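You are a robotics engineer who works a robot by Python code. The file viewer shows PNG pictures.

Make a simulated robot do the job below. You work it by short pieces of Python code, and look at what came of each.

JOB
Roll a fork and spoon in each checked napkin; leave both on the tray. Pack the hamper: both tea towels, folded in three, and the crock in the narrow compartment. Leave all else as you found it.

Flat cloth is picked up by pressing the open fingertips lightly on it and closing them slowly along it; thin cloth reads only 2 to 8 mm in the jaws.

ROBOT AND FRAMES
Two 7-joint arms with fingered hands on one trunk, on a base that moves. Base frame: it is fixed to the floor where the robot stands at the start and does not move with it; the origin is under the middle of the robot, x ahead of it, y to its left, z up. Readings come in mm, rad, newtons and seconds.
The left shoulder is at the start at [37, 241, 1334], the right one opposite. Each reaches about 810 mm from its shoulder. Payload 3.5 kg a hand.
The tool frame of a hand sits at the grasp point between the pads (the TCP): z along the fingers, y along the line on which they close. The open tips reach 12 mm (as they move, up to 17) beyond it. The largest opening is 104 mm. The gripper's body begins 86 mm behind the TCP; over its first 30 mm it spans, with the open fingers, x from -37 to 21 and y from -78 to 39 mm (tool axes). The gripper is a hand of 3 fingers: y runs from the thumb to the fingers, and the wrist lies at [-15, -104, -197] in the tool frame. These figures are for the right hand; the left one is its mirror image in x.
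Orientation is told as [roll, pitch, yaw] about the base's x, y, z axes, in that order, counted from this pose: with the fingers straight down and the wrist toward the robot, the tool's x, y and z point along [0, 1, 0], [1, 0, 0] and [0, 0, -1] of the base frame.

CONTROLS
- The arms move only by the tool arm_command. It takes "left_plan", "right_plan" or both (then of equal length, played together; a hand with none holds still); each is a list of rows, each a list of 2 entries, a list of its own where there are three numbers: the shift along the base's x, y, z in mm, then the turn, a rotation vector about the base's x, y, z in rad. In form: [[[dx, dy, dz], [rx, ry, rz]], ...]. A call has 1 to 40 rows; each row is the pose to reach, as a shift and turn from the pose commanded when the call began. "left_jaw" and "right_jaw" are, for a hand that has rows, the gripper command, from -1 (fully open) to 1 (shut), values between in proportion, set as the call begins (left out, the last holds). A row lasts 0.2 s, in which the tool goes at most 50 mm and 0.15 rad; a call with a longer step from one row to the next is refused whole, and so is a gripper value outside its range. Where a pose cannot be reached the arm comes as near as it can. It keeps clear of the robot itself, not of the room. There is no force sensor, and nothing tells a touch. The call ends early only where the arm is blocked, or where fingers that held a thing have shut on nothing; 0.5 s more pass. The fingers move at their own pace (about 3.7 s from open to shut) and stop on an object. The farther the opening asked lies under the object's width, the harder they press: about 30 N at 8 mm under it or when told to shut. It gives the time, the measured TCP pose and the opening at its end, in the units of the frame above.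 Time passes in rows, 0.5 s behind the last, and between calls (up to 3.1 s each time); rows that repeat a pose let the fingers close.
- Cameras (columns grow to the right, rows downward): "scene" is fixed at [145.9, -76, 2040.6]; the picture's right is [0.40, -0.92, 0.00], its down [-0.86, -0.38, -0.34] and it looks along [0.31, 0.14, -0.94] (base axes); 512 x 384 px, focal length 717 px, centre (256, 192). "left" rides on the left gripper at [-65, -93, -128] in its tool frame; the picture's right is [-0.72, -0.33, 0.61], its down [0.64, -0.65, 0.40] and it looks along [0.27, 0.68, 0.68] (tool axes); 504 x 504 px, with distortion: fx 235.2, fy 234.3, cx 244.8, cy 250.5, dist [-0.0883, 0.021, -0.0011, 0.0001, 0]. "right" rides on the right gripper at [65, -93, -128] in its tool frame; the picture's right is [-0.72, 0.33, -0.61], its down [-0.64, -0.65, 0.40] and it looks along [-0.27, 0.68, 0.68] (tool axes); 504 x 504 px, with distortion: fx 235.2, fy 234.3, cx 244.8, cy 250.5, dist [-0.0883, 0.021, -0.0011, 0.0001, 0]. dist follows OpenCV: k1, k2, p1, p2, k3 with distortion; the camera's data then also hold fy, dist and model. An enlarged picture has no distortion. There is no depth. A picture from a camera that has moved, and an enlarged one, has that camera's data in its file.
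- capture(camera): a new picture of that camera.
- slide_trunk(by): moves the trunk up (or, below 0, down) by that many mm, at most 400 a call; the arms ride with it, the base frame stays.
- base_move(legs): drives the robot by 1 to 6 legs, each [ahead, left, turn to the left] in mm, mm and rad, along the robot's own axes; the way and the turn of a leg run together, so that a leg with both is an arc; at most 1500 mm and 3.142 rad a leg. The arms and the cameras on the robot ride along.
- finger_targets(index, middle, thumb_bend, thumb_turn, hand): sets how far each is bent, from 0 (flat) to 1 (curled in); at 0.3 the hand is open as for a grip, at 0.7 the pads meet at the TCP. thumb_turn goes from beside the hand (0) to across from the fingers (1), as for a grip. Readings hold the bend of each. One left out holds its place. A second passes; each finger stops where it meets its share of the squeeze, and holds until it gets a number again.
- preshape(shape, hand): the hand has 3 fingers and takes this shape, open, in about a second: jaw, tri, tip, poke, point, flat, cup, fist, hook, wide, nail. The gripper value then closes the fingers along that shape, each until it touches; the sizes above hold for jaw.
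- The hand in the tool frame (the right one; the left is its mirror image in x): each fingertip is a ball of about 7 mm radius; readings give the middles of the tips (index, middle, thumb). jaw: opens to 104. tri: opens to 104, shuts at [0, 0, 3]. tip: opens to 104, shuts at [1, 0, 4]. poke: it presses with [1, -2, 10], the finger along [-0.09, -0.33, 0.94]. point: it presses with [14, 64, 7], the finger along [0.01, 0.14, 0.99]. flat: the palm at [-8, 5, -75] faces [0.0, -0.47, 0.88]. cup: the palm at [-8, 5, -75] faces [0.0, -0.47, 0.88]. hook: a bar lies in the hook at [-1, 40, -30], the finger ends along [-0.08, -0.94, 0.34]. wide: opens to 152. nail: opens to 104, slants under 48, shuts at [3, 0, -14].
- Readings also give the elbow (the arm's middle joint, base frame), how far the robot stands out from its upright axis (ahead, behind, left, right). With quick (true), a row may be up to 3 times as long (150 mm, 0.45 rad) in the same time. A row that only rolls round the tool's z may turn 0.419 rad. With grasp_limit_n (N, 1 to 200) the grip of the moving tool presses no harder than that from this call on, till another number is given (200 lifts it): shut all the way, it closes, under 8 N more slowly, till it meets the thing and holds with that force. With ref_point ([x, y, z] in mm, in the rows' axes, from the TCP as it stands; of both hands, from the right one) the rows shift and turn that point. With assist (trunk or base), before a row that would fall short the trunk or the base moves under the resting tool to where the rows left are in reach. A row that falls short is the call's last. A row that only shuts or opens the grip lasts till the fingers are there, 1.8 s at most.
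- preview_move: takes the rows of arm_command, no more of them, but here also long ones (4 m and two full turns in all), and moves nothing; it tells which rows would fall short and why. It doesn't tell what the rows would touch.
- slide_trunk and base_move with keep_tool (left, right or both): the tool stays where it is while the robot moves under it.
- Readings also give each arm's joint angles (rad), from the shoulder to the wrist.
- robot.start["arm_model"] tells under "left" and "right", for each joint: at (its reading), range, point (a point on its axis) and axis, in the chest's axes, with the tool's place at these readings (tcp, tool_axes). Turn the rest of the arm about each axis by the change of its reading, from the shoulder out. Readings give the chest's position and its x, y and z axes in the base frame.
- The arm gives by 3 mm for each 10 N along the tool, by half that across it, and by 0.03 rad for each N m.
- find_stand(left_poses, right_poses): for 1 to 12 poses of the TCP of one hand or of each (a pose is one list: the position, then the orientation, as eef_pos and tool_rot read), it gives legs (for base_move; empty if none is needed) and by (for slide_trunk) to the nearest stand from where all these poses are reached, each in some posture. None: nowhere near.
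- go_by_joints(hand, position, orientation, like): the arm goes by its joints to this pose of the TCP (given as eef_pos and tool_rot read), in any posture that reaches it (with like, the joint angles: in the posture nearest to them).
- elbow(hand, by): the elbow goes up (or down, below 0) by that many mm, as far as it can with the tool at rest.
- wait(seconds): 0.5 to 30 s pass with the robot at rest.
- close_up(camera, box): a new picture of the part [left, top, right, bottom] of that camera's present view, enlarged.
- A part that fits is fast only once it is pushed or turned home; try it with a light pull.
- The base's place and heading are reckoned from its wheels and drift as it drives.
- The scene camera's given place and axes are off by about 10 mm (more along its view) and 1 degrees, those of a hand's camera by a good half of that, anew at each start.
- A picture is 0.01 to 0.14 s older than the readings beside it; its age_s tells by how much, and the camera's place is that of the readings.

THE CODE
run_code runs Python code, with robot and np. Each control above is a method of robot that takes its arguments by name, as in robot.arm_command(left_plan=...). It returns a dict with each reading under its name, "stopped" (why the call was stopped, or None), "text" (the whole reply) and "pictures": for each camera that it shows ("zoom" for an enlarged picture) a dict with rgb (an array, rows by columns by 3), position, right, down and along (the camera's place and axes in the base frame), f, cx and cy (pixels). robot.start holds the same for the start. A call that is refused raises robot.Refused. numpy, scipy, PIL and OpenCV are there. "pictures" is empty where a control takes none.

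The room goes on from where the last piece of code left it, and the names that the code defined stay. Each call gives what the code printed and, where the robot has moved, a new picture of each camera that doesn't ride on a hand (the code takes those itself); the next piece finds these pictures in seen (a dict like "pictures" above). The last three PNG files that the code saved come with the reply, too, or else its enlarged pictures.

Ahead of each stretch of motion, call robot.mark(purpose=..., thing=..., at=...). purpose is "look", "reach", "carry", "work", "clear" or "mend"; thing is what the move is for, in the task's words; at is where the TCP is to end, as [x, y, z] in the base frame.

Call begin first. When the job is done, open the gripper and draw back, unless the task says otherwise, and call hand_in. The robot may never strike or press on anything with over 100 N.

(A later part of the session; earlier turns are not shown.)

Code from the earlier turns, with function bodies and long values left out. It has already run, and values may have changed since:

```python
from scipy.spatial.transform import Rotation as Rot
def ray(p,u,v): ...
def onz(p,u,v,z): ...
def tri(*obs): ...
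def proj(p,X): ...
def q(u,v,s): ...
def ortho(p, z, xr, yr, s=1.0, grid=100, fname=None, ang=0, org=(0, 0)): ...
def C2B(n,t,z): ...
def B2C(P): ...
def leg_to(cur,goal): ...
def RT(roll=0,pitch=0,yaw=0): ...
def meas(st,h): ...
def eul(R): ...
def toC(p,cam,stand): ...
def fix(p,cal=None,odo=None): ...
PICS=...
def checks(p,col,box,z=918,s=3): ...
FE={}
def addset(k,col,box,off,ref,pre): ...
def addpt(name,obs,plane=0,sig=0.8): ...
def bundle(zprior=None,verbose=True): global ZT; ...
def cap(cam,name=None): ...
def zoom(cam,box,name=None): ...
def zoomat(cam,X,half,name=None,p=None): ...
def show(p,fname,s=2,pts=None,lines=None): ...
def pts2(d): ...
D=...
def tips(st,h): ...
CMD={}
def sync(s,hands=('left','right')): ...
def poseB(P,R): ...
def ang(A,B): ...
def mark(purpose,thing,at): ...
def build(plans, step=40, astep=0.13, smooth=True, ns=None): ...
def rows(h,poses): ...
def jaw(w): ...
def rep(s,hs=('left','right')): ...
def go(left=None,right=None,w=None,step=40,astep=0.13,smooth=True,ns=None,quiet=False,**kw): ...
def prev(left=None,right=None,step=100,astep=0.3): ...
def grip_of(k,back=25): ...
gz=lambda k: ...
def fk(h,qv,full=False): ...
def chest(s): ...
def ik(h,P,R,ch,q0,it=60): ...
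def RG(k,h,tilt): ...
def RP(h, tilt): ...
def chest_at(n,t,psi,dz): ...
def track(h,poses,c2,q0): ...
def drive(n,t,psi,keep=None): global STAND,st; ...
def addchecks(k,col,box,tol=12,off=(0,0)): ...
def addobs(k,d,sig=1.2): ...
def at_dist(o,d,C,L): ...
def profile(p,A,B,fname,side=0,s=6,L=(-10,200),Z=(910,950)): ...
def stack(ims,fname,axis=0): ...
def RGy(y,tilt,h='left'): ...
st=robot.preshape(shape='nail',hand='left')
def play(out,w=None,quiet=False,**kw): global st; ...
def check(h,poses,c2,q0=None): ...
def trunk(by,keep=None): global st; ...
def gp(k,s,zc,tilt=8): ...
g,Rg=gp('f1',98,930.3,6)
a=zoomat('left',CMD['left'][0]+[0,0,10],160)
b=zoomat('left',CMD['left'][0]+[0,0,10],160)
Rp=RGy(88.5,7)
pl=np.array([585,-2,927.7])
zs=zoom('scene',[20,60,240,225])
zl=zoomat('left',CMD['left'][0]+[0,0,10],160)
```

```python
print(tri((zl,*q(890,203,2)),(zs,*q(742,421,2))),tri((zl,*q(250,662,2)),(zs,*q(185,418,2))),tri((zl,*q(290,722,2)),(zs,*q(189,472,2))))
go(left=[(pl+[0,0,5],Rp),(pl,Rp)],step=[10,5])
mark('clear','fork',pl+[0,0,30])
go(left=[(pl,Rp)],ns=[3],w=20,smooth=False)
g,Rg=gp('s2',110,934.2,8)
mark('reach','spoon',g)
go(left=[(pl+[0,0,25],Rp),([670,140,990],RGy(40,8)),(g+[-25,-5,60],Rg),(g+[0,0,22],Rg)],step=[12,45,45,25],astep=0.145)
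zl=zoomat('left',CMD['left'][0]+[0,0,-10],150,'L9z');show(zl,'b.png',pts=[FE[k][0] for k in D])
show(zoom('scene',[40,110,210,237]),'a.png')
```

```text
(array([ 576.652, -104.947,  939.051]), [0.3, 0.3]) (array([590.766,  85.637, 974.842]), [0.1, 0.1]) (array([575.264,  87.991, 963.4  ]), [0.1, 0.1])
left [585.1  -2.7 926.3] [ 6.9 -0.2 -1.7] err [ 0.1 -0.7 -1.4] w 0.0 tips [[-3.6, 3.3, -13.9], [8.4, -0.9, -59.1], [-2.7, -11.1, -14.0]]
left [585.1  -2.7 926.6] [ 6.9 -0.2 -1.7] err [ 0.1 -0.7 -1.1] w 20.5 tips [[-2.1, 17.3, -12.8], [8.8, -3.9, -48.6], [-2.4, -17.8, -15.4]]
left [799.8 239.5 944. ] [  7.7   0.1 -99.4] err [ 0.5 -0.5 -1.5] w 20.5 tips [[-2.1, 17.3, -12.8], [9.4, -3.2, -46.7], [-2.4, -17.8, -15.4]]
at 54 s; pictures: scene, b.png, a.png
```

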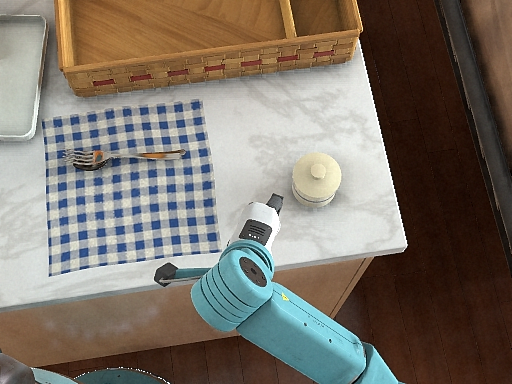

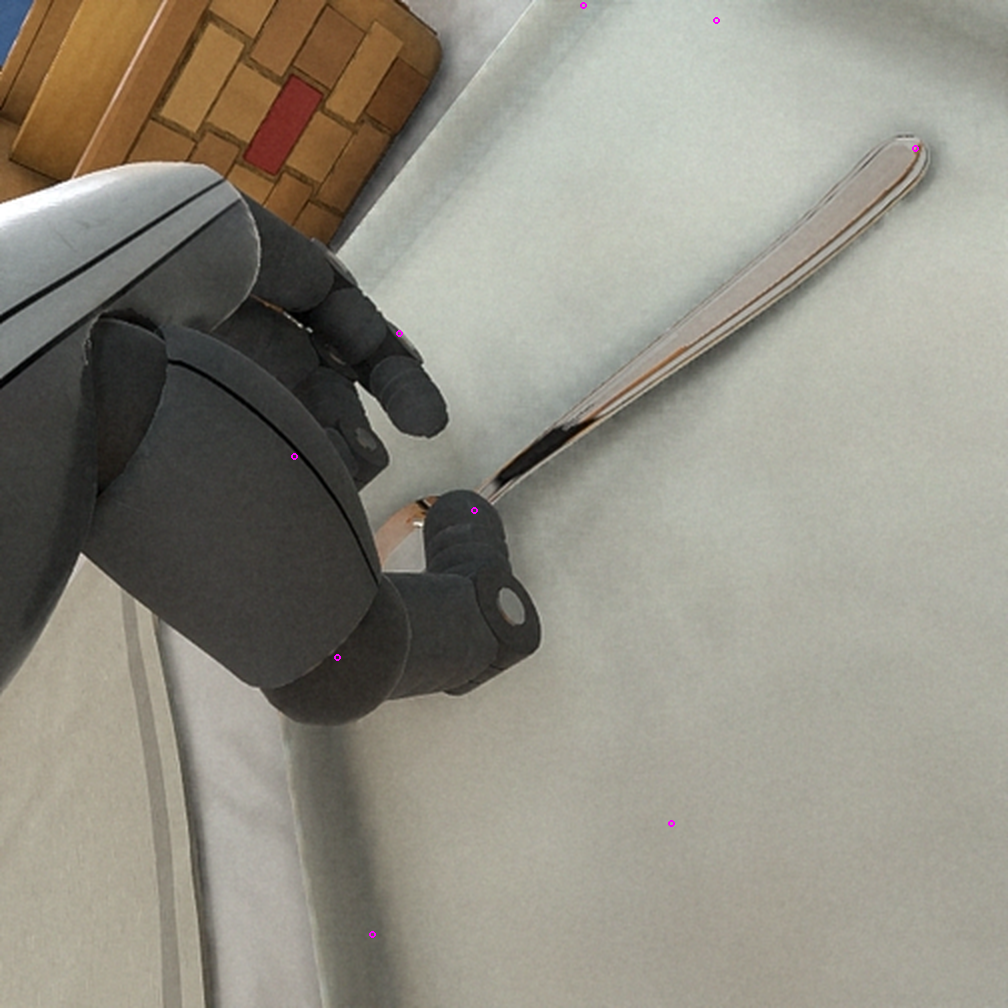

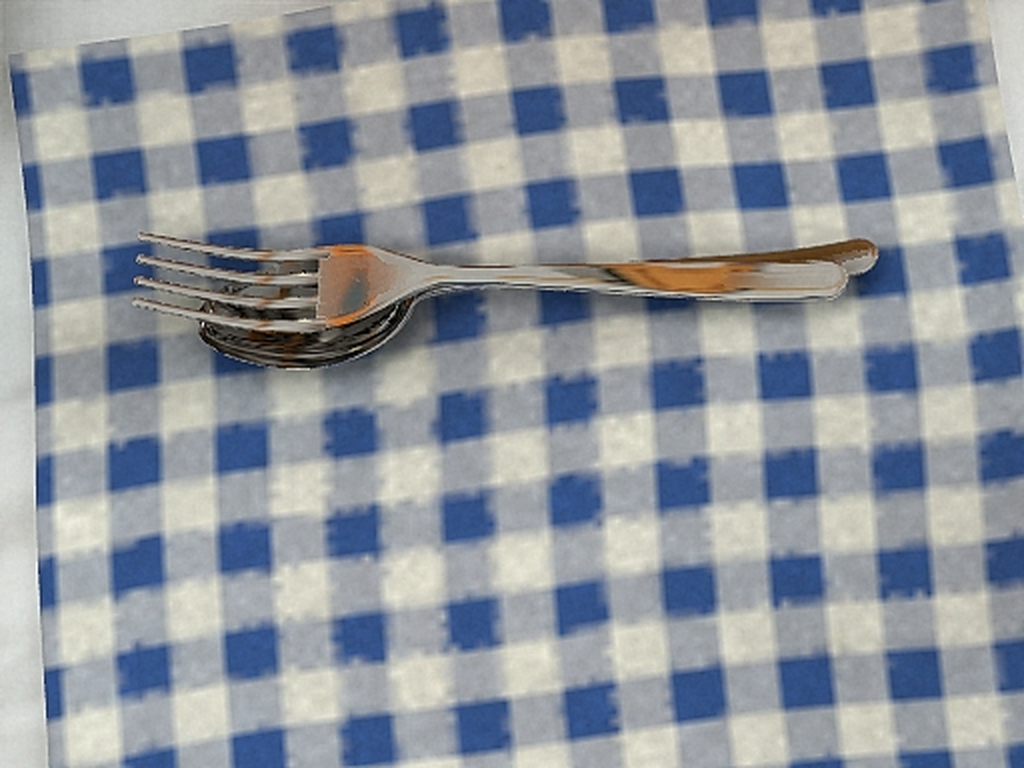

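```python
g,Rg=gp('s2',110,933.4,8)
go(left=[(g+[0,0,8],Rg),(g,Rg)],step=[14,8])
go(left=[(g,Rg)],ns=[3],w=0,grasp_limit_n=8,smooth=False)
a=zoomat('left',CMD['left'][0]+[0,0,10],160)
mark('carry','spoon',[583,360,921])
go(left=[(g+[0,0,24],Rg)],step=8)
b=zoomat('left',CMD['left'][0]+[0,0,10],160);show(b,'b.png')
ortho(fix(PICS['L2']),917,(360,740),(150,560),2.5,grid=50,fname='a.png')
```

```text
left [799.6 239.  921.3] [  7.7   0.2 -99.2] err [ 0.3 -1.1 -1.4] w 20.5 tips [[-2.1, 17.3, -12.8], [9.4, -3.2, -46.7], [-2.4, -17.8, -15.4]]
left [799.2 239.  922.6] [  7.8   0.2 -99.2] err [-0.1 -1.1 -0.1] w 0.8 tips [[-4.1, 5.0, -14.1], [8.7, -2.4, -54.7], [-2.4, -11.2, -16.5]]
left [798.8 239.3 945. ] [  7.7   0.2 -99.2] err [-0.4 -0.7 -1.7] w 0.0 tips [[-3.9, 4.4, -13.4], [9.4, -4.3, -54.9], [-2.0, -10.1, -14.7]]
at 58 s; pictures: scene, b.png, a.png
```

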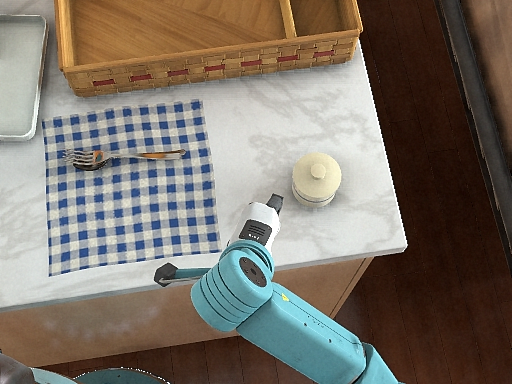

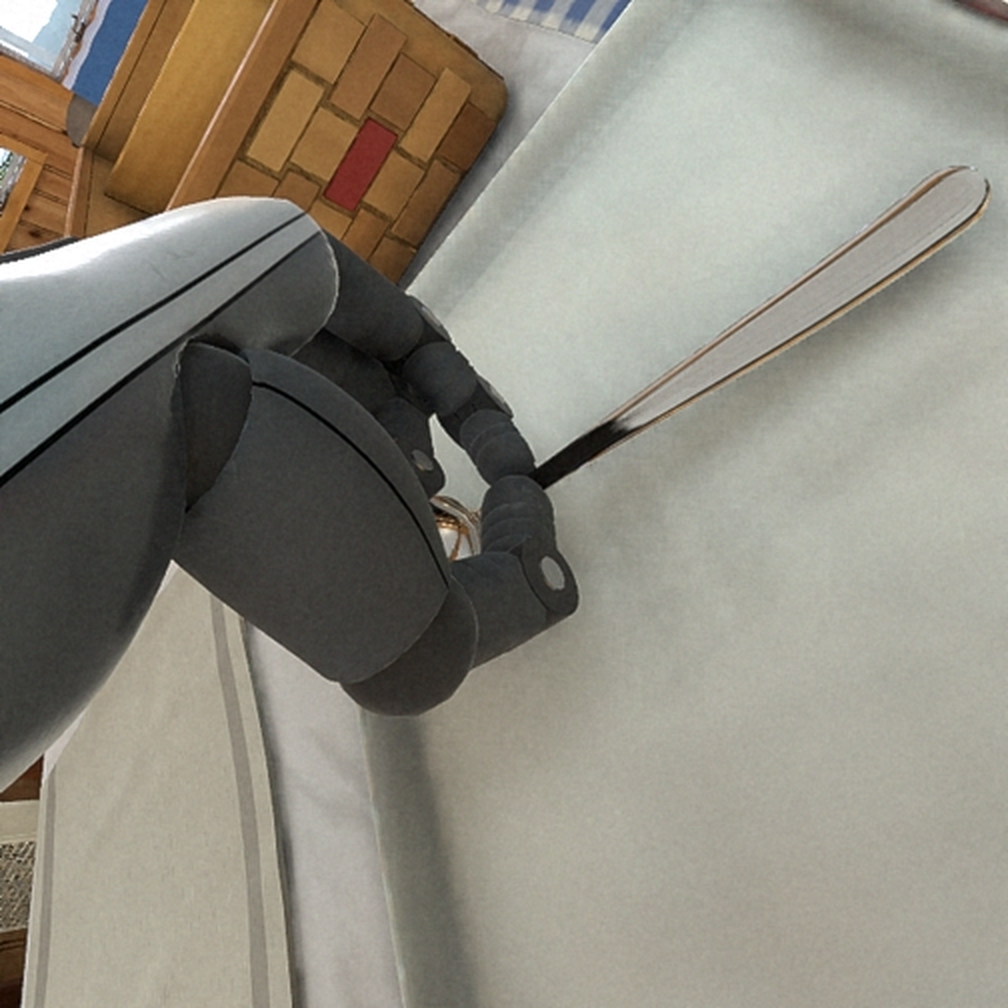

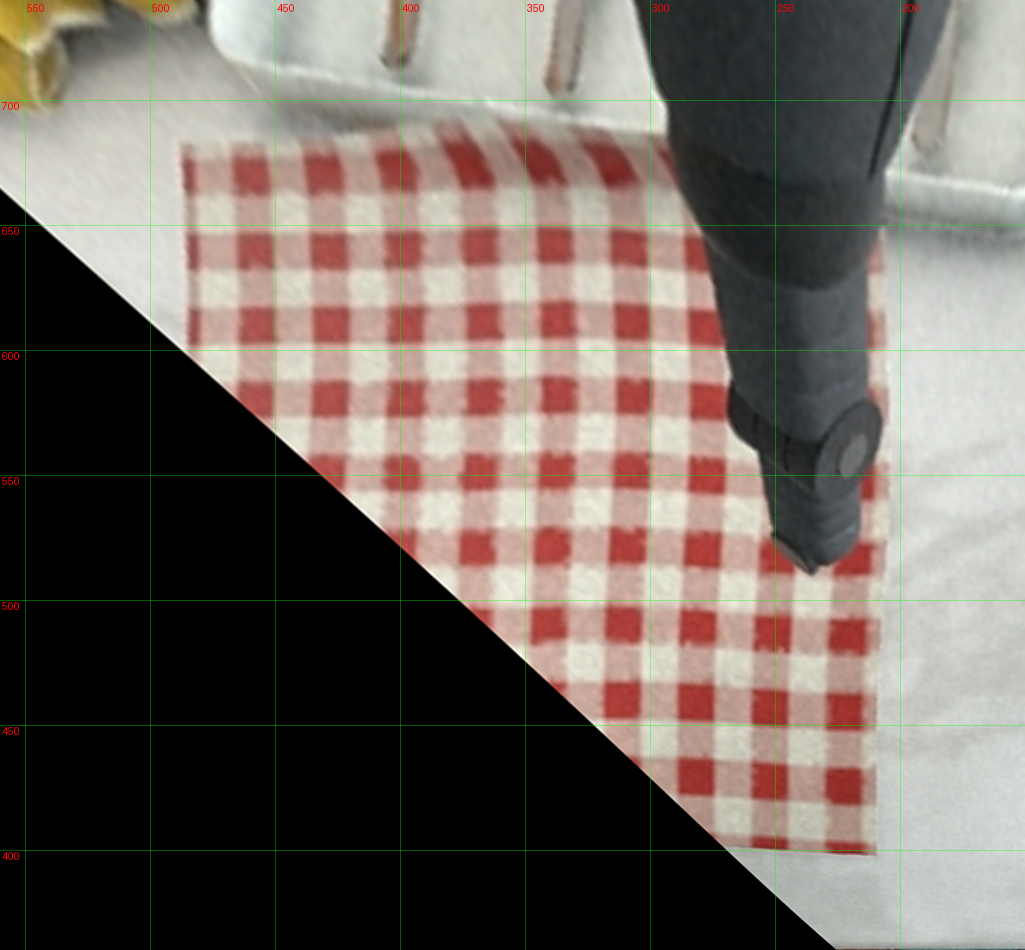

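```python
Rp=RGy(95,8);pl=np.array([586,360,921.5])
way=[(g+[-10,0,52],Rg),([700,290,980],RGy(30,8)),([615,345,962],RGy(80,8)),(pl+[0,0,14],Rp)]
r=prev(left=way+[(pl,Rp)]);print(check('left',way+[(pl,Rp)],chest(st)))
```

```text
9 rows: every row is in reach
left fingertips at the last pose, as now bent (base frame): [[302.0, 619.0, 932.0], [292.0, 619.0, 976.0], [290.0, 611.0, 935.0]]
[(0, 1.1, -1.6, 1100), (0, 2.0, -1.5, 1039), (0, 2.4, -1.8, 986), (4, 2.5, -1.9, 965), (0, 2.5, -1.8, 960)]
at 58 s; pictures: scene
```

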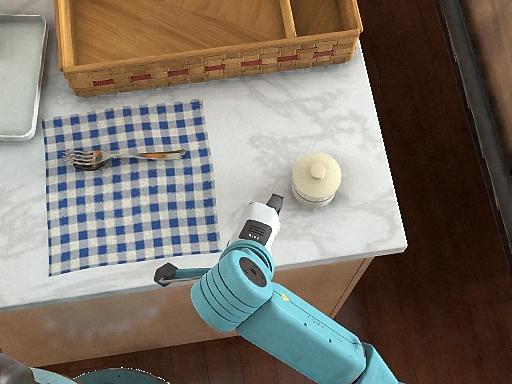

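```python
go(left=way,step=[18,30,30,18],astep=0.11)
print(B2C(np.array(st['left_elbow'])),st['left_joint angles'])
zl=zoomat('left',CMD['left'][0]+[0,0,10],160);show(zl,'b.png')
```

```text
left [585.6 359.3 933.6] [7.8 0.2 5.2] err [-0.4 -0.7 -1.9] w 0.0 tips [[-3.9, 4.4, -13.4], [9.2, -4.1, -54.8], [-3.1, -9.7, -14.7]]
[332.013 529.615 995.   ] [-0.141, 0.613, 0.176, 2.498, 0.141, -1.854, 0.747]
at 63 s; pictures: scene, b.png
```

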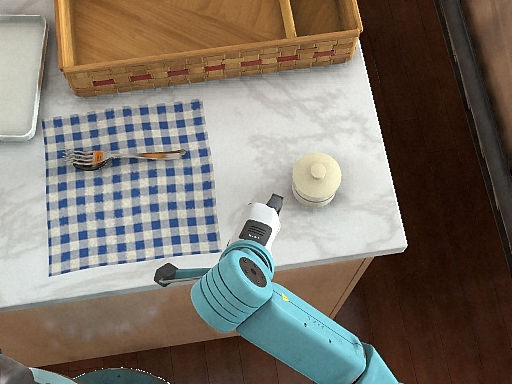

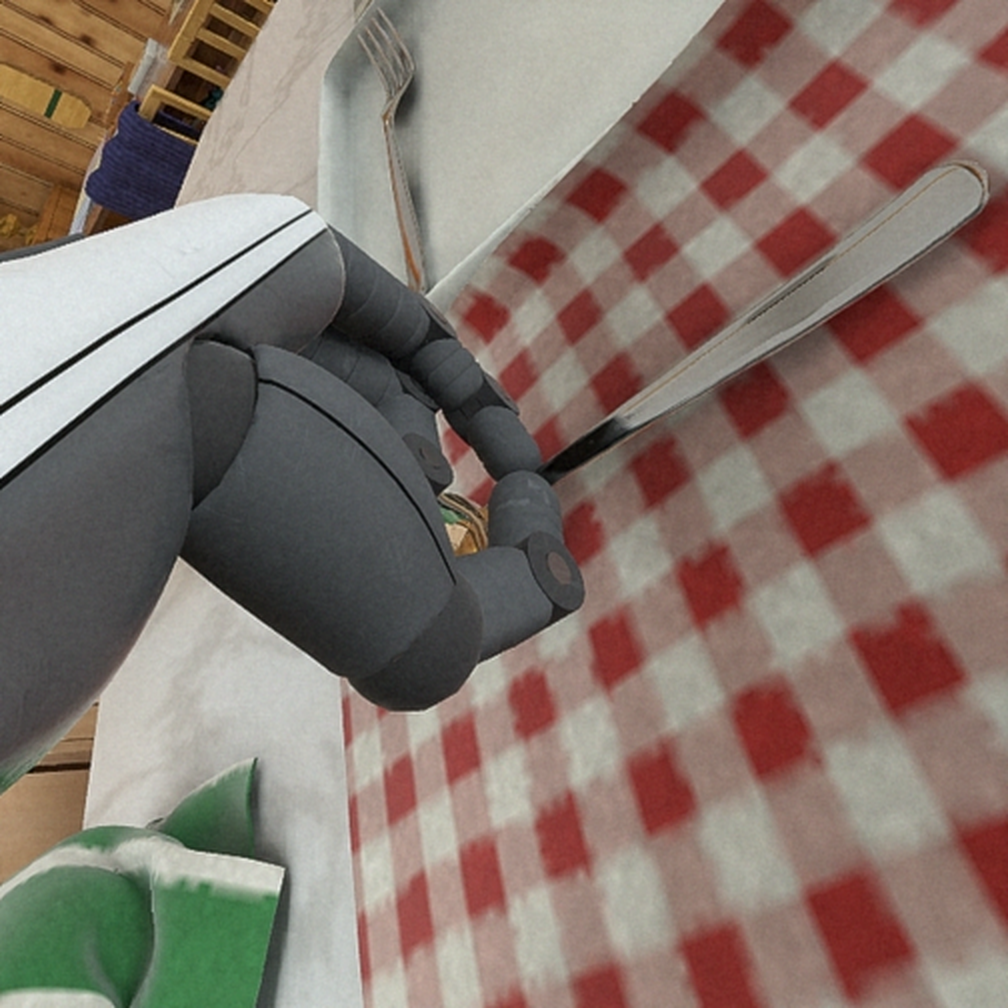

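```python
_=cap('left','L10');_=zoom('left',[0,330,174,504],'L10z')
go(left=[(pl+[0,0,5],Rp),(pl,Rp)],step=[8,6])
mark('clear','spoon',pl+[0,0,30])
go(left=[(pl,Rp)],ns=[3],w=20,smooth=False)
go(left=[(pl+[2,0,32],Rp)],step=14)
zl=zoomat('left',[585,350,925],170,'L11z');show(zl,'a.png');_=cap('left','L11')
g,Rg=gp('f2',98,930.3,7)
mark('reach','fork',g)
go(left=[([680,365,985],RGy(45,8)),(g+[-25,-3,55],Rg),(g+[0,0,22],Rg)],step=[40,45,25],astep=0.145)
zl=zoomat('left',CMD['left'][0]+[0,0,-10],150,'L12z');show(zl,'b.png',pts=[FE[k][0] for k in D]);show(cap('left','L12'),'c.png')
```

```text
left [586.3 359.5 921.3] [7.8 0.1 5.1] err [ 0.3 -0.5 -0.2] w 0.0 tips [[-3.9, 4.4, -13.4], [9.2, -4.1, -54.8], [-3.1, -9.7, -14.7]]
left [586.1 359.5 919.8] [7.9 0.2 5.1] err [ 0.1 -0.5 -1.7] w 19.2 tips [[-3.2, 16.6, -13.0], [9.1, -4.0, -47.1], [-1.5, -19.1, -14.9]]
left [590.2 359.2 951.6] [7.9 0.2 5. ] err [ 2.2 -0.8 -1.9] w 19.2 tips [[-3.2, 16.6, -13.0], [9.1, -4.0, -47.1], [-1.5, -19.1, -14.9]]
left [805.8 379.5 939.8] [  6.7  -0.  -99.3] err [ 0.5 -1.  -1.7] w 19.2 tips [[-3.2, 16.6, -13.0], [9.1, -4.0, -47.1], [-1.5, -19.1, -14.9]]
at 70 s; pictures: scene, a.png, b.png, c.png
```

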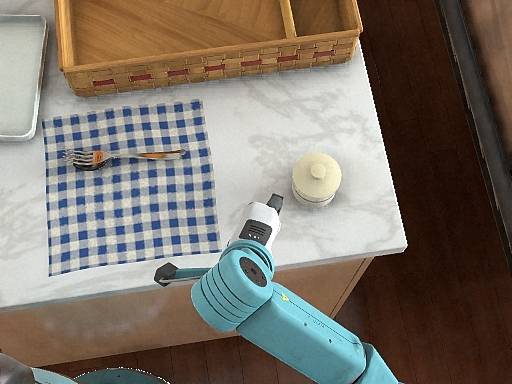

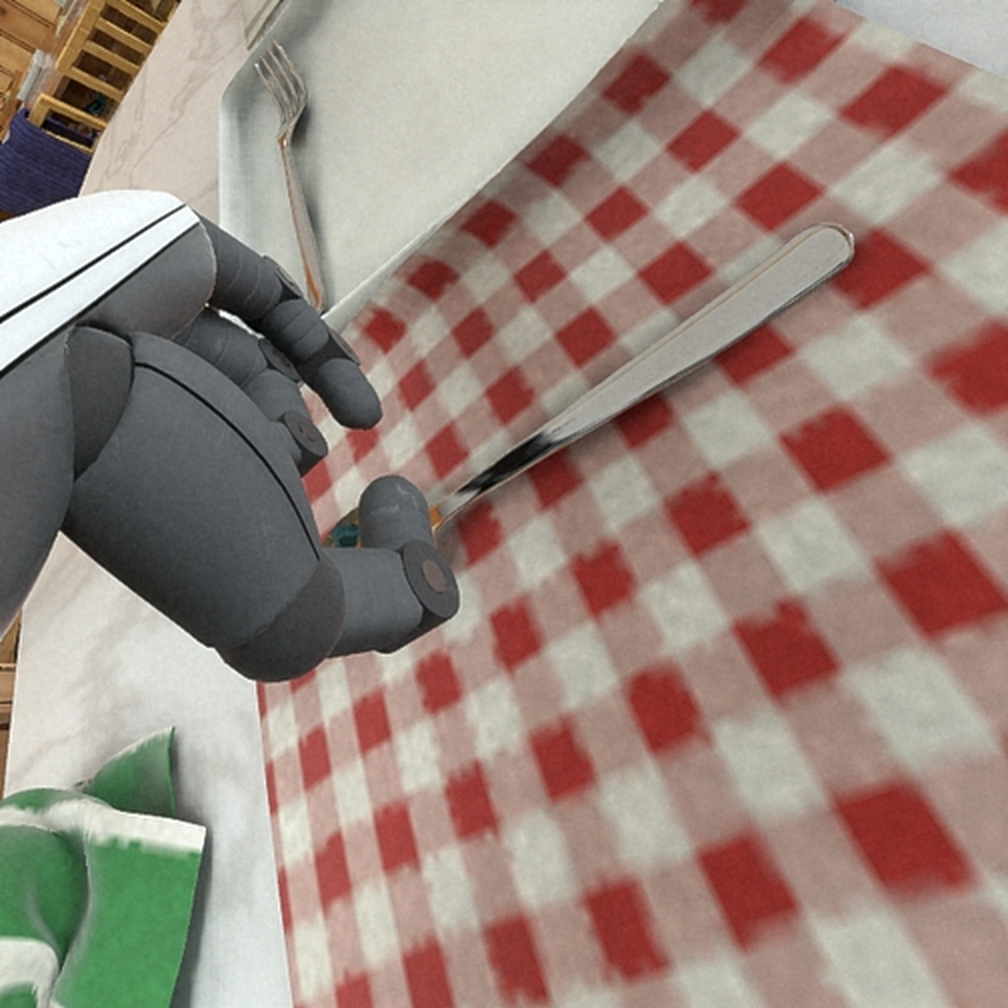

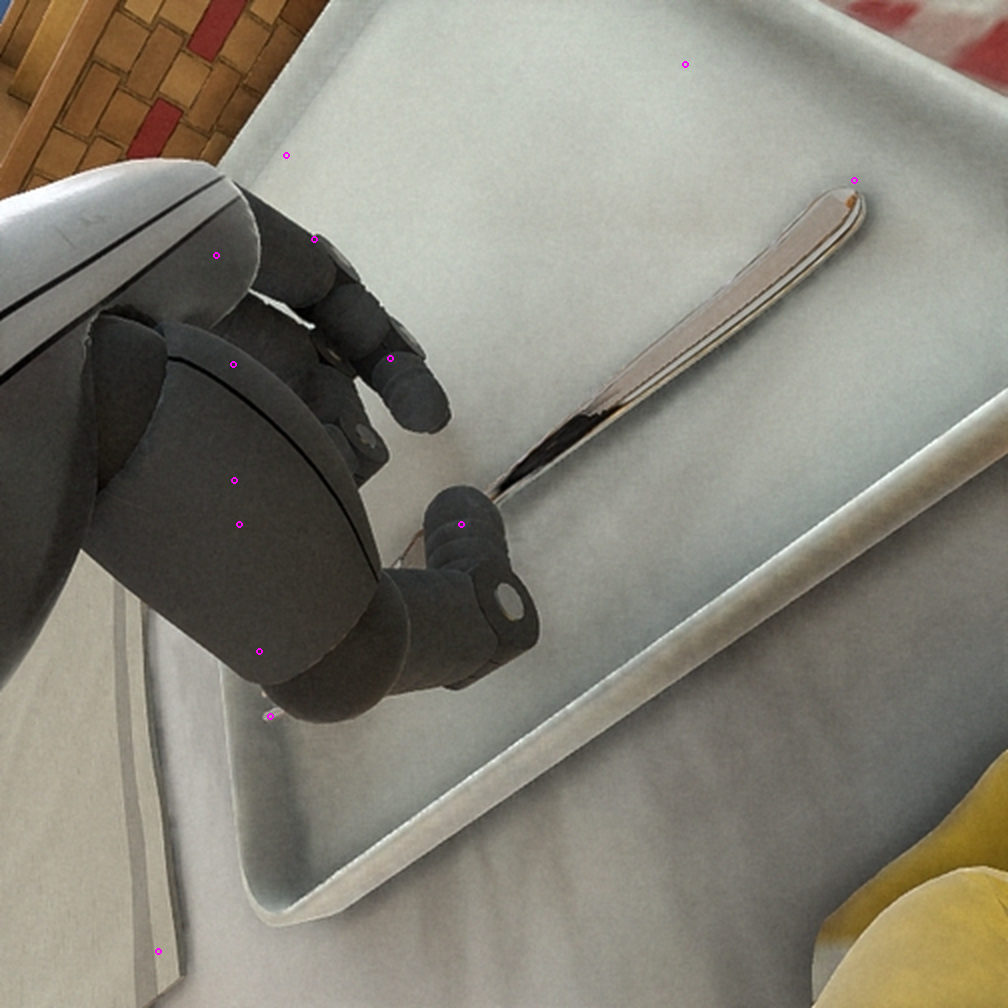

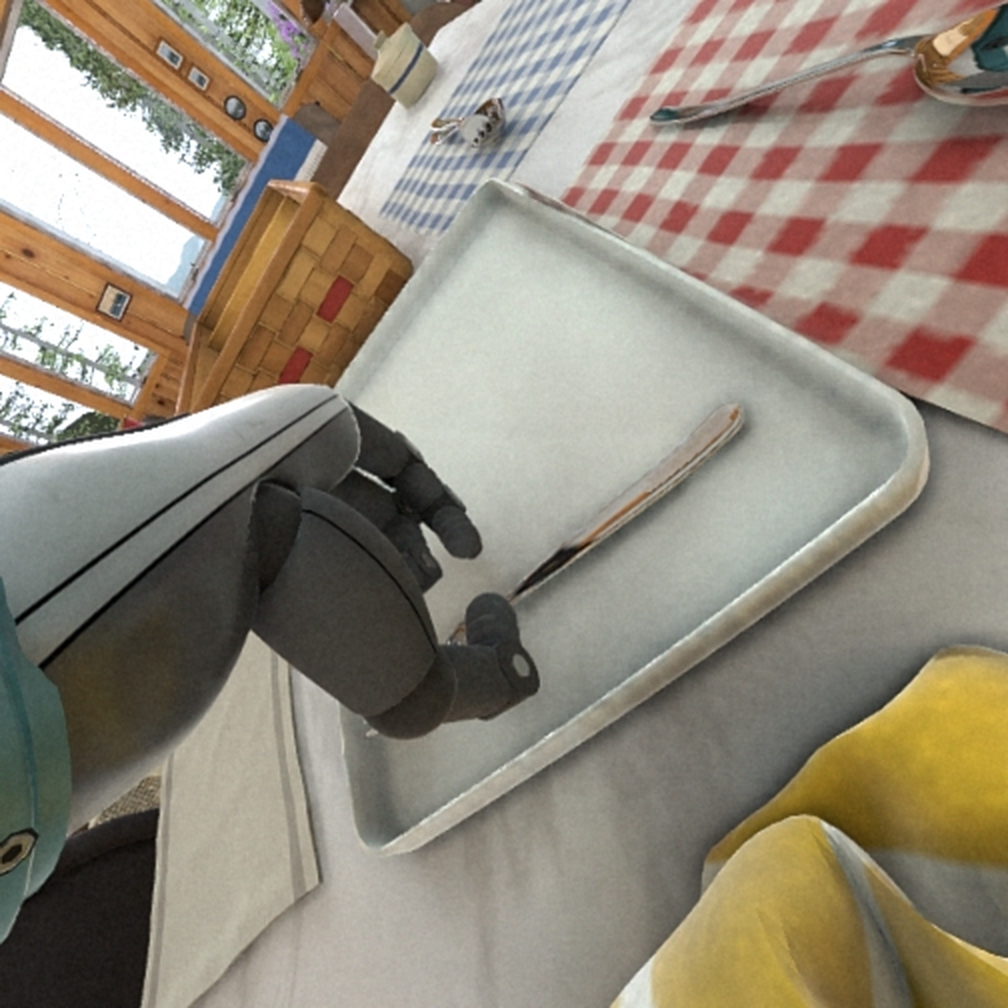

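```python
p=fix(PICS['L12'])
rim=[tri((p,*q(378,851,2)),(fix(PICS['L1z']),*q(207,605,2))),tri((p,*q(917,425,2)),(fix(PICS['L2']),*q(281,856,2)))];print(rim)
print([onz(zl,*q(u,v,2),940) for u,v in [(300,908),(500,755),(700,607),(900,470)]])
P,R=meas(st,'left');o,d=ray(zl,*q(510,600,2));o2=R.T@(o-P);d2=R.T@d;print(o2+d2*(-11-o2[0])/d2[0])
print('spoon',tri((p,*q(650,118,2)),(fix(PICS['L11z']),*q(845,235,2))),tri((p,*q(915,47,2)),(fix(PICS['L11z']),*q(436,517,2))))
print(g)
```

```text
[(array([925.927, 410.181, 933.051]), [2.0, 2.0]), (array([697.292, 447.846, 941.932]), [0.0, 0.0])]
[array([905.375, 418.593, 940.   ]), array([835.387, 429.147, 940.   ]), array([783.47 , 437.639, 940.   ]), array([744.555, 445.306, 940.   ])]
[-11.    -44.639 -29.702]
spoon (array([587.036, 243.147, 918.045]), [1.2, 1.2]) (array([584.783, 369.205, 930.503]), [0.7, 0.7])
[805.305 380.445 919.488]
at 70 s; pictures: none, as the robot has not moved
```

```python
g,Rg=gp('f2',100.5,930.3,6.5)
go(left=[(g+[0,0,8],Rg),(g,Rg)],step=[14,8],w=16)
go(left=[(g,Rg)],ns=[3],w=0,grasp_limit_n=8,smooth=False)
a=zoomat('left',CMD['left'][0]+[0,0,10],160)
mark('carry','fork',[586,355,928])
go(left=[(g+[0,0,24],Rg)],step=8)
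b=zoomat('left',CMD['left'][0]+[0,0,10],160);show(a,'a.png');show(b,'b.png')
```

```text
left [807.4 380.  918.1] [  6.2   0.1 -99.2] err [-0.3 -0.1 -1.4] w 16.2 tips [[-2.4, 16.1, -13.0], [9.1, -4.0, -47.1], [-2.4, -16.0, -15.1]]
left [807.5 379.7 918.8] [  6.3   0.2 -99.2] err [-0.2 -0.4 -0.7] w 1.6 tips [[-4.2, 6.6, -13.2], [7.8, -4.0, -54.4], [-2.5, -10.8, -15.7]]
left [807.5 379.6 942.2] [  6.3   0.2 -99.1] err [-0.1 -0.4 -1.3] w 0.3 tips [[-3.7, 5.2, -13.3], [8.8, -3.2, -58.8], [-3.0, -11.0, -14.8]]
at 74 s; pictures: scene, a.png, b.png
```

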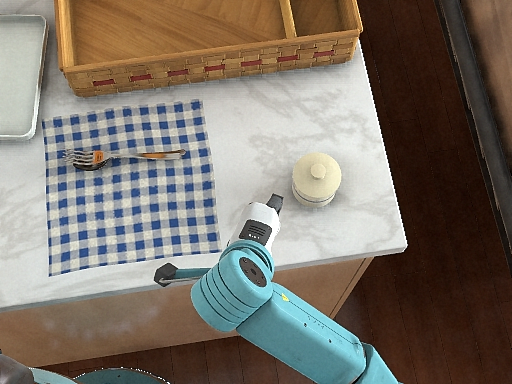

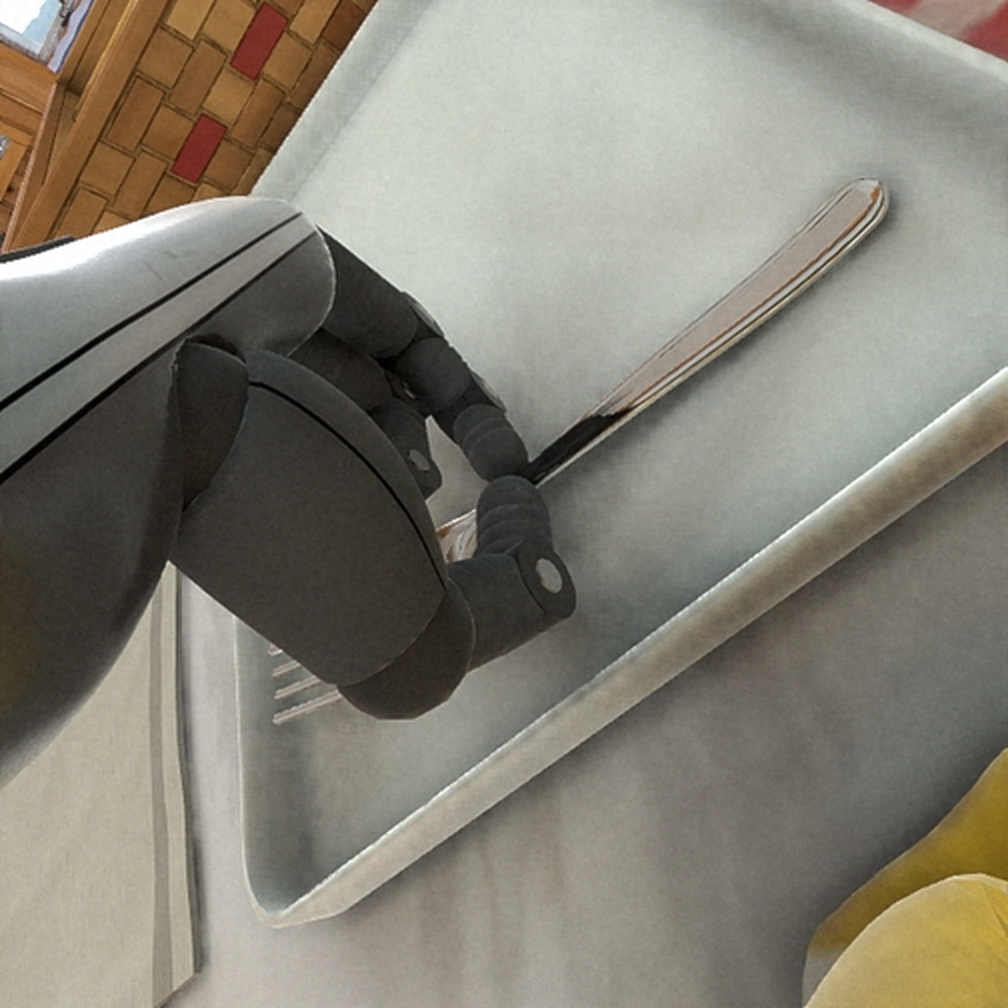

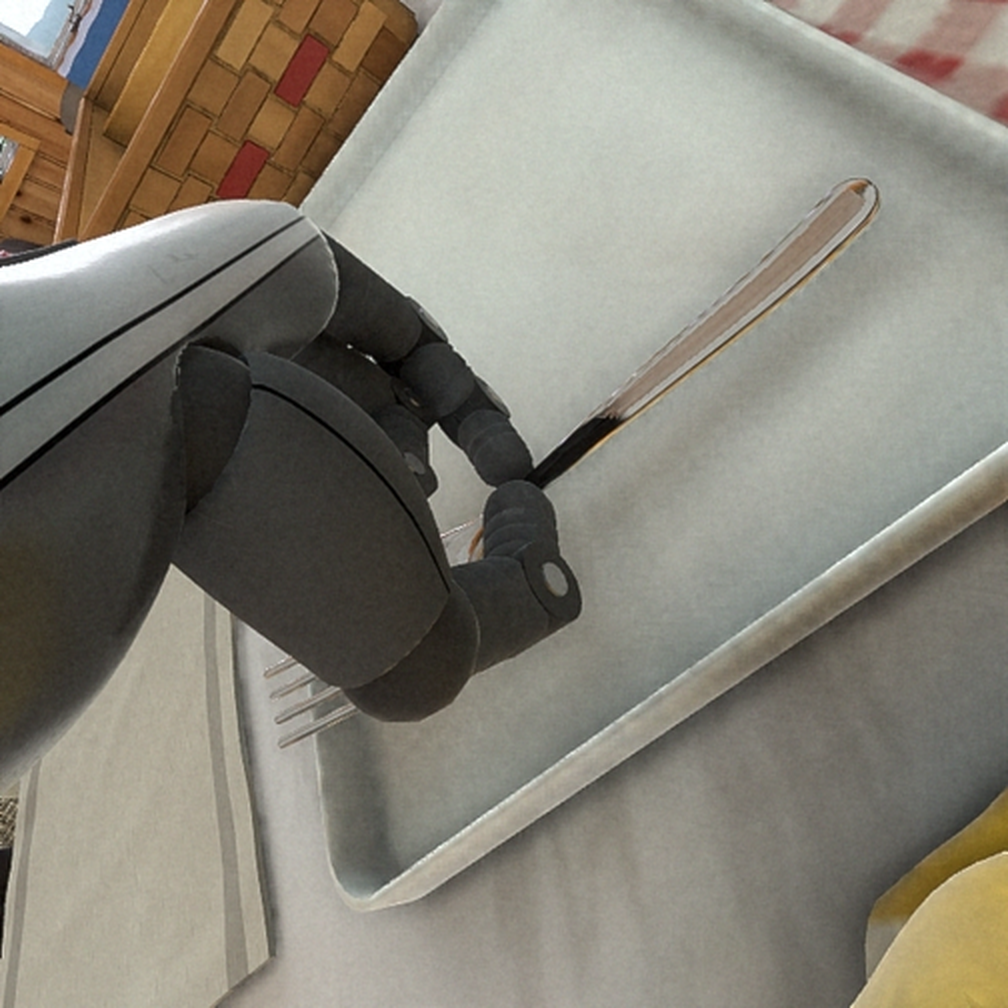

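```python
Rp=RGy(90,7);pl=np.array([588,353.5,927.7])
go(left=[(g+[-12,0,55],Rg),([700,362,985],RGy(35,7)),([615,355,968],RGy(80,7)),(pl+[0,0,16],Rp)],step=[18,32,32,20],astep=0.12)
zl=zoomat('left',CMD['left'][0]+[0,0,10],160);show(zl,'b.png')
```

```text
left [588.2 353.  941.7] [ 6.8  0.2 -0.3] err [ 0.2 -0.5 -2. ] w 0.0 tips [[-3.7, 5.2, -13.3], [9.5, -2.5, -58.9], [-3.0, -11.0, -14.8]]
at 78 s; pictures: scene, b.png
```

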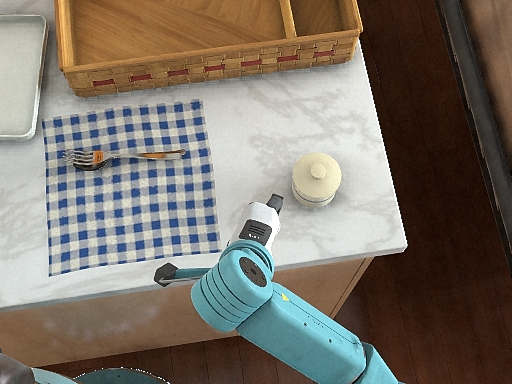

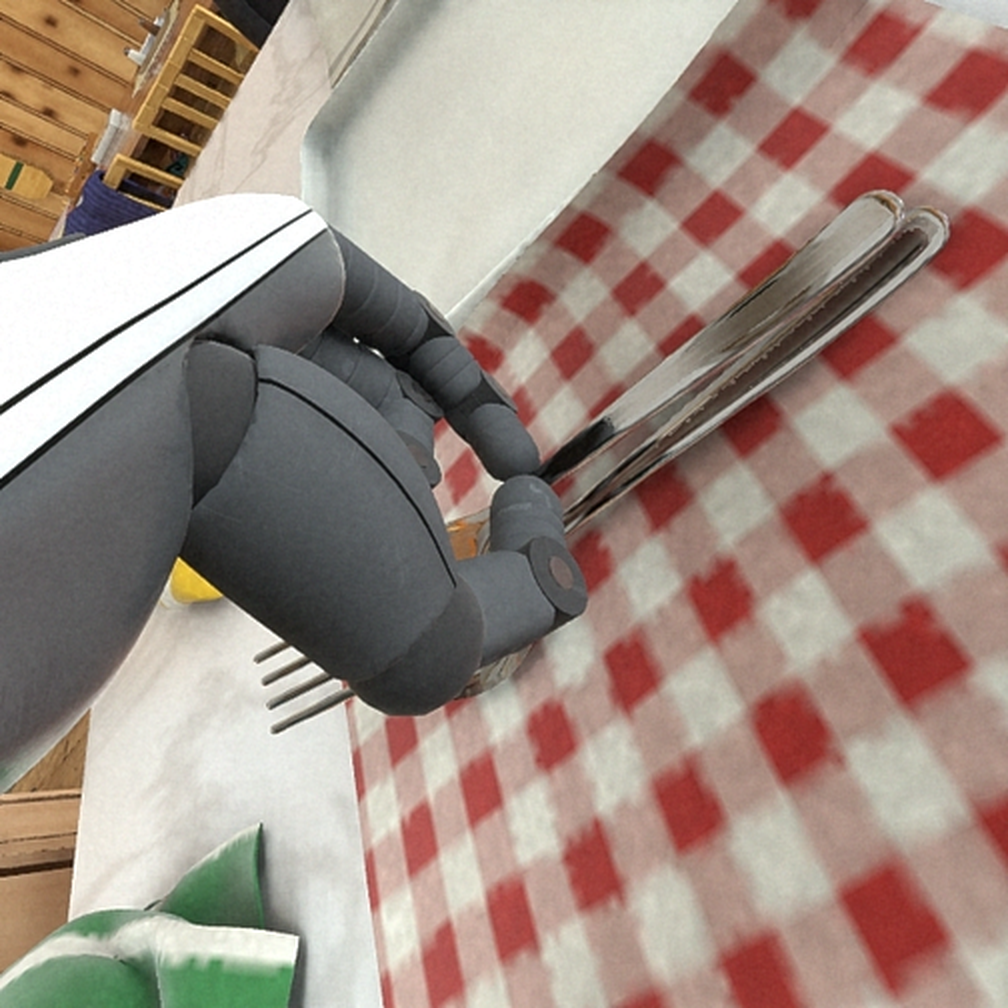

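```python
go(left=[(pl+[0,0,5],Rp),(pl,Rp)],step=[10,5])
mark('clear','fork',[630,330,1020])
go(left=[(pl,Rp)],ns=[3],w=20,smooth=False)
go(left=[(pl+[3,0,25],Rp),([640,320,1020],RT(0,0,-50))],step=[12,35])
show(cap('left','L13'),'a.png')
def chest_at(n,t,psi,dz):
    pitch=np.radians(2.73+max(0,-dz)*3/95);Rz=Rot.from_euler('z',psi,degrees=True).as_matrix()
    return np.array([n,t,0])+Rz@np.array([18.2+max(0,-dz)*15.7/95,0,1334.7+dz*.97]),Rz@Rot.from_euler('y',pitch).as_matrix()
for n,dz in [(40,-95),(70,-95),(70,-40),(100,-95),(100,0)]:
    c2=chest_at(n,-13,0,dz)
    for yw in [90,60,0]:
        ps=[([668,77,928],RT(0,0,-yw)),([603,77,990],RT(0,0,-yw)),([412,77,928],RT(0,0,-yw)),([520,77,1080],RT(0,0,-yw))]
        print(n,dz,yw,check('left',ps,c2))
```

```text
left [588.1 352.9 926.1] [ 6.8  0.2 -0.3] err [ 0.1 -0.6 -1.6] w 0.0 tips [[-3.7, 5.2, -13.3], [9.5, -2.5, -58.9], [-3.0, -11.0, -14.8]]
left [588.2 352.9 926.5] [ 6.8  0.1 -0.3] err [ 0.2 -0.6 -1.2] w 19.7 tips [[-3.0, 16.7, -13.0], [10.0, -3.7, -47.5], [-3.4, -17.8, -15.0]]
left [ 640.   319.4 1018.8] [ -0.3   0.2 -50.1] err [-0.  -0.6 -1.2] w 19.7 tips [[-3.0, 16.7, -13.0], [10.0, -3.7, -47.5], [-3.4, -17.8, -15.0]]
40 -95 90 [(16, 0.1, -1.4, 1192), (0, 1.1, -1.7, 1104), (0, 2.0, -1.7, 987), (0, 1.6, -1.9, 1092)]
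40 -95 60 [(0, 0.9, -1.3, 1093), (0, 1.4, -1.6, 1061), (0, 2.2, -1.6, 969), (0, 1.9, -1.9, 1067)]
40 -95 0 [(0, 1.3, -1.4, 1039), (0, 1.7, -1.7, 1024), (0, 2.3, -1.8, 941), (0, 2.0, -2.0, 1130)]
70 -95 90 [(0, 0.6, -1.5, 1133), (0, 1.3, -1.7, 1080), (0, 2.1, -1.7, 981), (0, 1.8, -1.9, 1078)]
70 -95 60 [(0, 1.1, -1.4, 1063), (0, 1.6, -1.6, 1044), (0, 2.3, -1.6, 964), (0, 2.0, -1.9, 1057)]
70 -95 0 [(0, 1.4, -1.5, 1018), (0, 1.8, -1.8, 1010), (0, 2.4, -1.9, 938), (0, 2.2, -2.0, 1146)]
70 -40 90 [(11, 0.1, -1.3, 1223), (0, 1.2, -1.6, 1121), (0, 2.0, -1.6, 1026), (0, 1.7, -1.8, 1108)]
70 -40 60 [(0, 0.9, -1.2, 1114), (0, 1.5, -1.5, 1082), (0, 2.2, -1.5, 1011), (0, 2.0, -1.8, 1084)]
70 -40 0 [(0, 1.3, -1.3, 1064), (0, 1.7, -1.6, 1045), (0, 2.3, -1.6, 992), (0, 2.1, -2.0, 1049)]
100 -95 90 [(0, 0.9, -1.6, 1089), (0, 1.5, -1.8, 1060), (0, 2.3, -1.7, 976), (0, 1.9, -2.0, 1067)]
100 -95 60 [(0, 1.3, -1.4, 1041), (0, 1.7, -1.7, 1030), (0, 2.4, -1.7, 960), (0, 2.1, -1.9, 1048)]
100 -95 0 [(0, 1.6, -1.5, 1001), (0, 1.9, -1.9, 998), (6, 2.5, -1.9, 937), (0, 2.3, -2.0, 1169)]
100 0 90 [(2, 0.2, -1.3, 1225), (0, 1.3, -1.6, 1133), (0, 2.0, -1.5, 1057), (0, 1.8, -1.8, 1120)]
100 0 60 [(0, 1.0, -1.2, 1127), (0, 1.6, -1.4, 1099), (0, 2.2, -1.4, 1046), (0, 2.0, -1.7, 1098)]
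100 0 0 [(0, 1.3, -1.2, 1083), (0, 1.8, -1.5, 1064), (0, 2.3, -1.4, 1040), (0, 2.2, -2.0, 1062)]
at 83 s; pictures: scene, a.png
```

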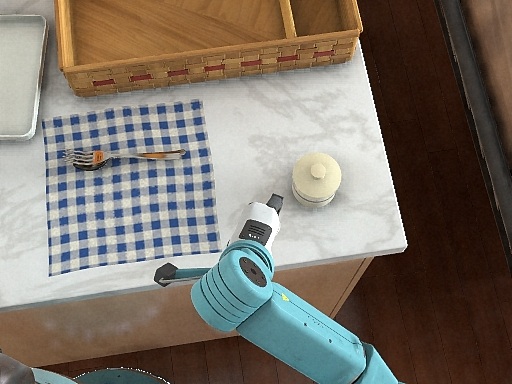

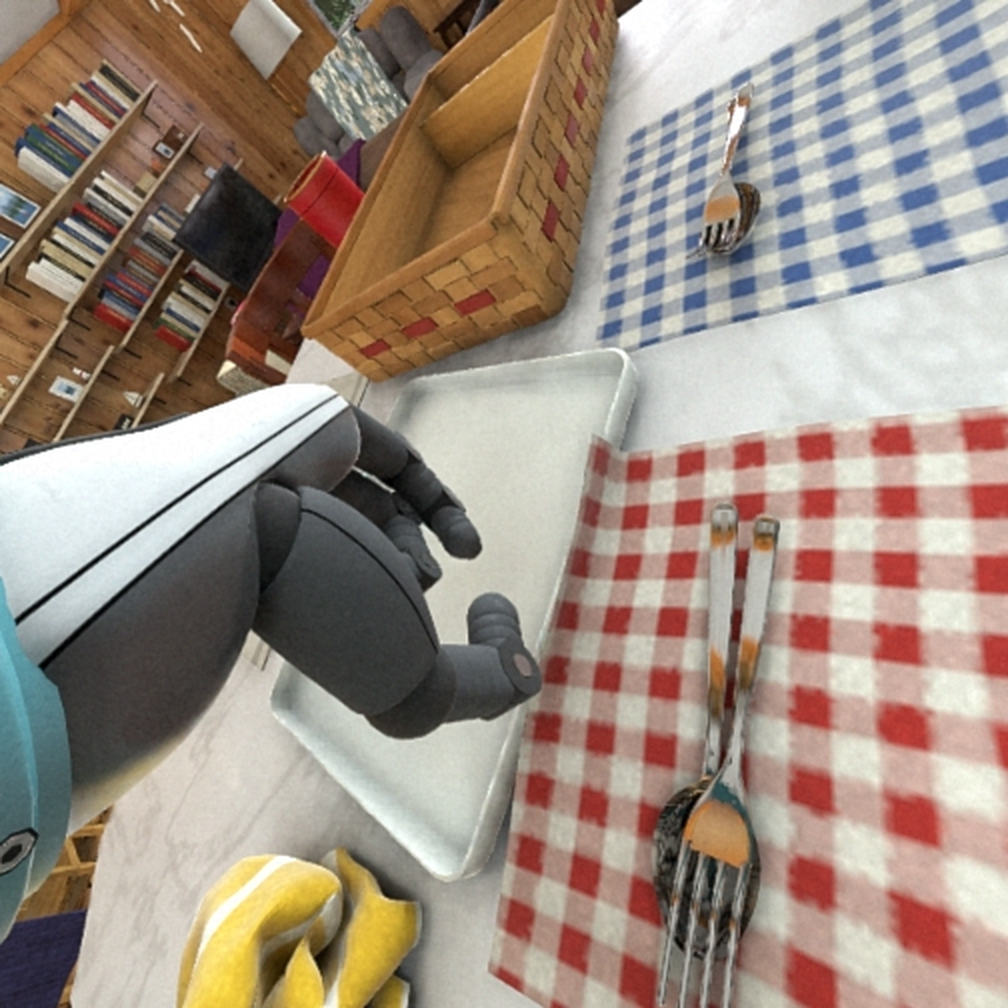

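```python
p=fix(PICS['L13']);s=fix(PICS['S1z'])
print('hamper NL top',tri((p,*q(499,218,2)),(s,*q(378,303,2)),(fix(PICS['L3']),*q(418,376,2))),'FL',tri((p,*q(305,328,2)),(fix(PICS['L3']),*q(262,718,2))),'NR',FE['hamNR'])
mark('reach','blue napkin',[666,77,928])
drive(85,-13,0)
st=robot.preshape(shape='jaw',hand='left')
show(cap('left','L14'),'a.png');show(cap('right','R14'),'b.png');_=cap('scene','S14')
```

```text
hamper NL top (array([ 710.859,   62.917, 1015.268]), [2.9, 1.7, 2.1]) FL (array([1011.907,   30.587, 1002.749]), [2.0, 2.0]) NR [array([ 717.569, -436.796, 1013.294]), 0]
base [88.2 -9.7  0. ] 0.4 None
left [ 479.4  379.1 1018.8] [ -0.3   0.2 -19.6] err [0. 0. 0.] w 19.7 tips [[-3.0, 16.7, -13.0], [10.0, -3.7, -47.5], [-3.4, -17.8, -15.0]]
right [ 491.1 -206.7 1077.1] [0.2 0.1 0.3] err [0. 0. 0.] w 103.7 tips [[6.3, 58.7, 2.8], [-10.7, 59.3, 4.0], [-0.4, -58.6, 2.3]]
at 88 s; pictures: scene, a.png, b.png
```

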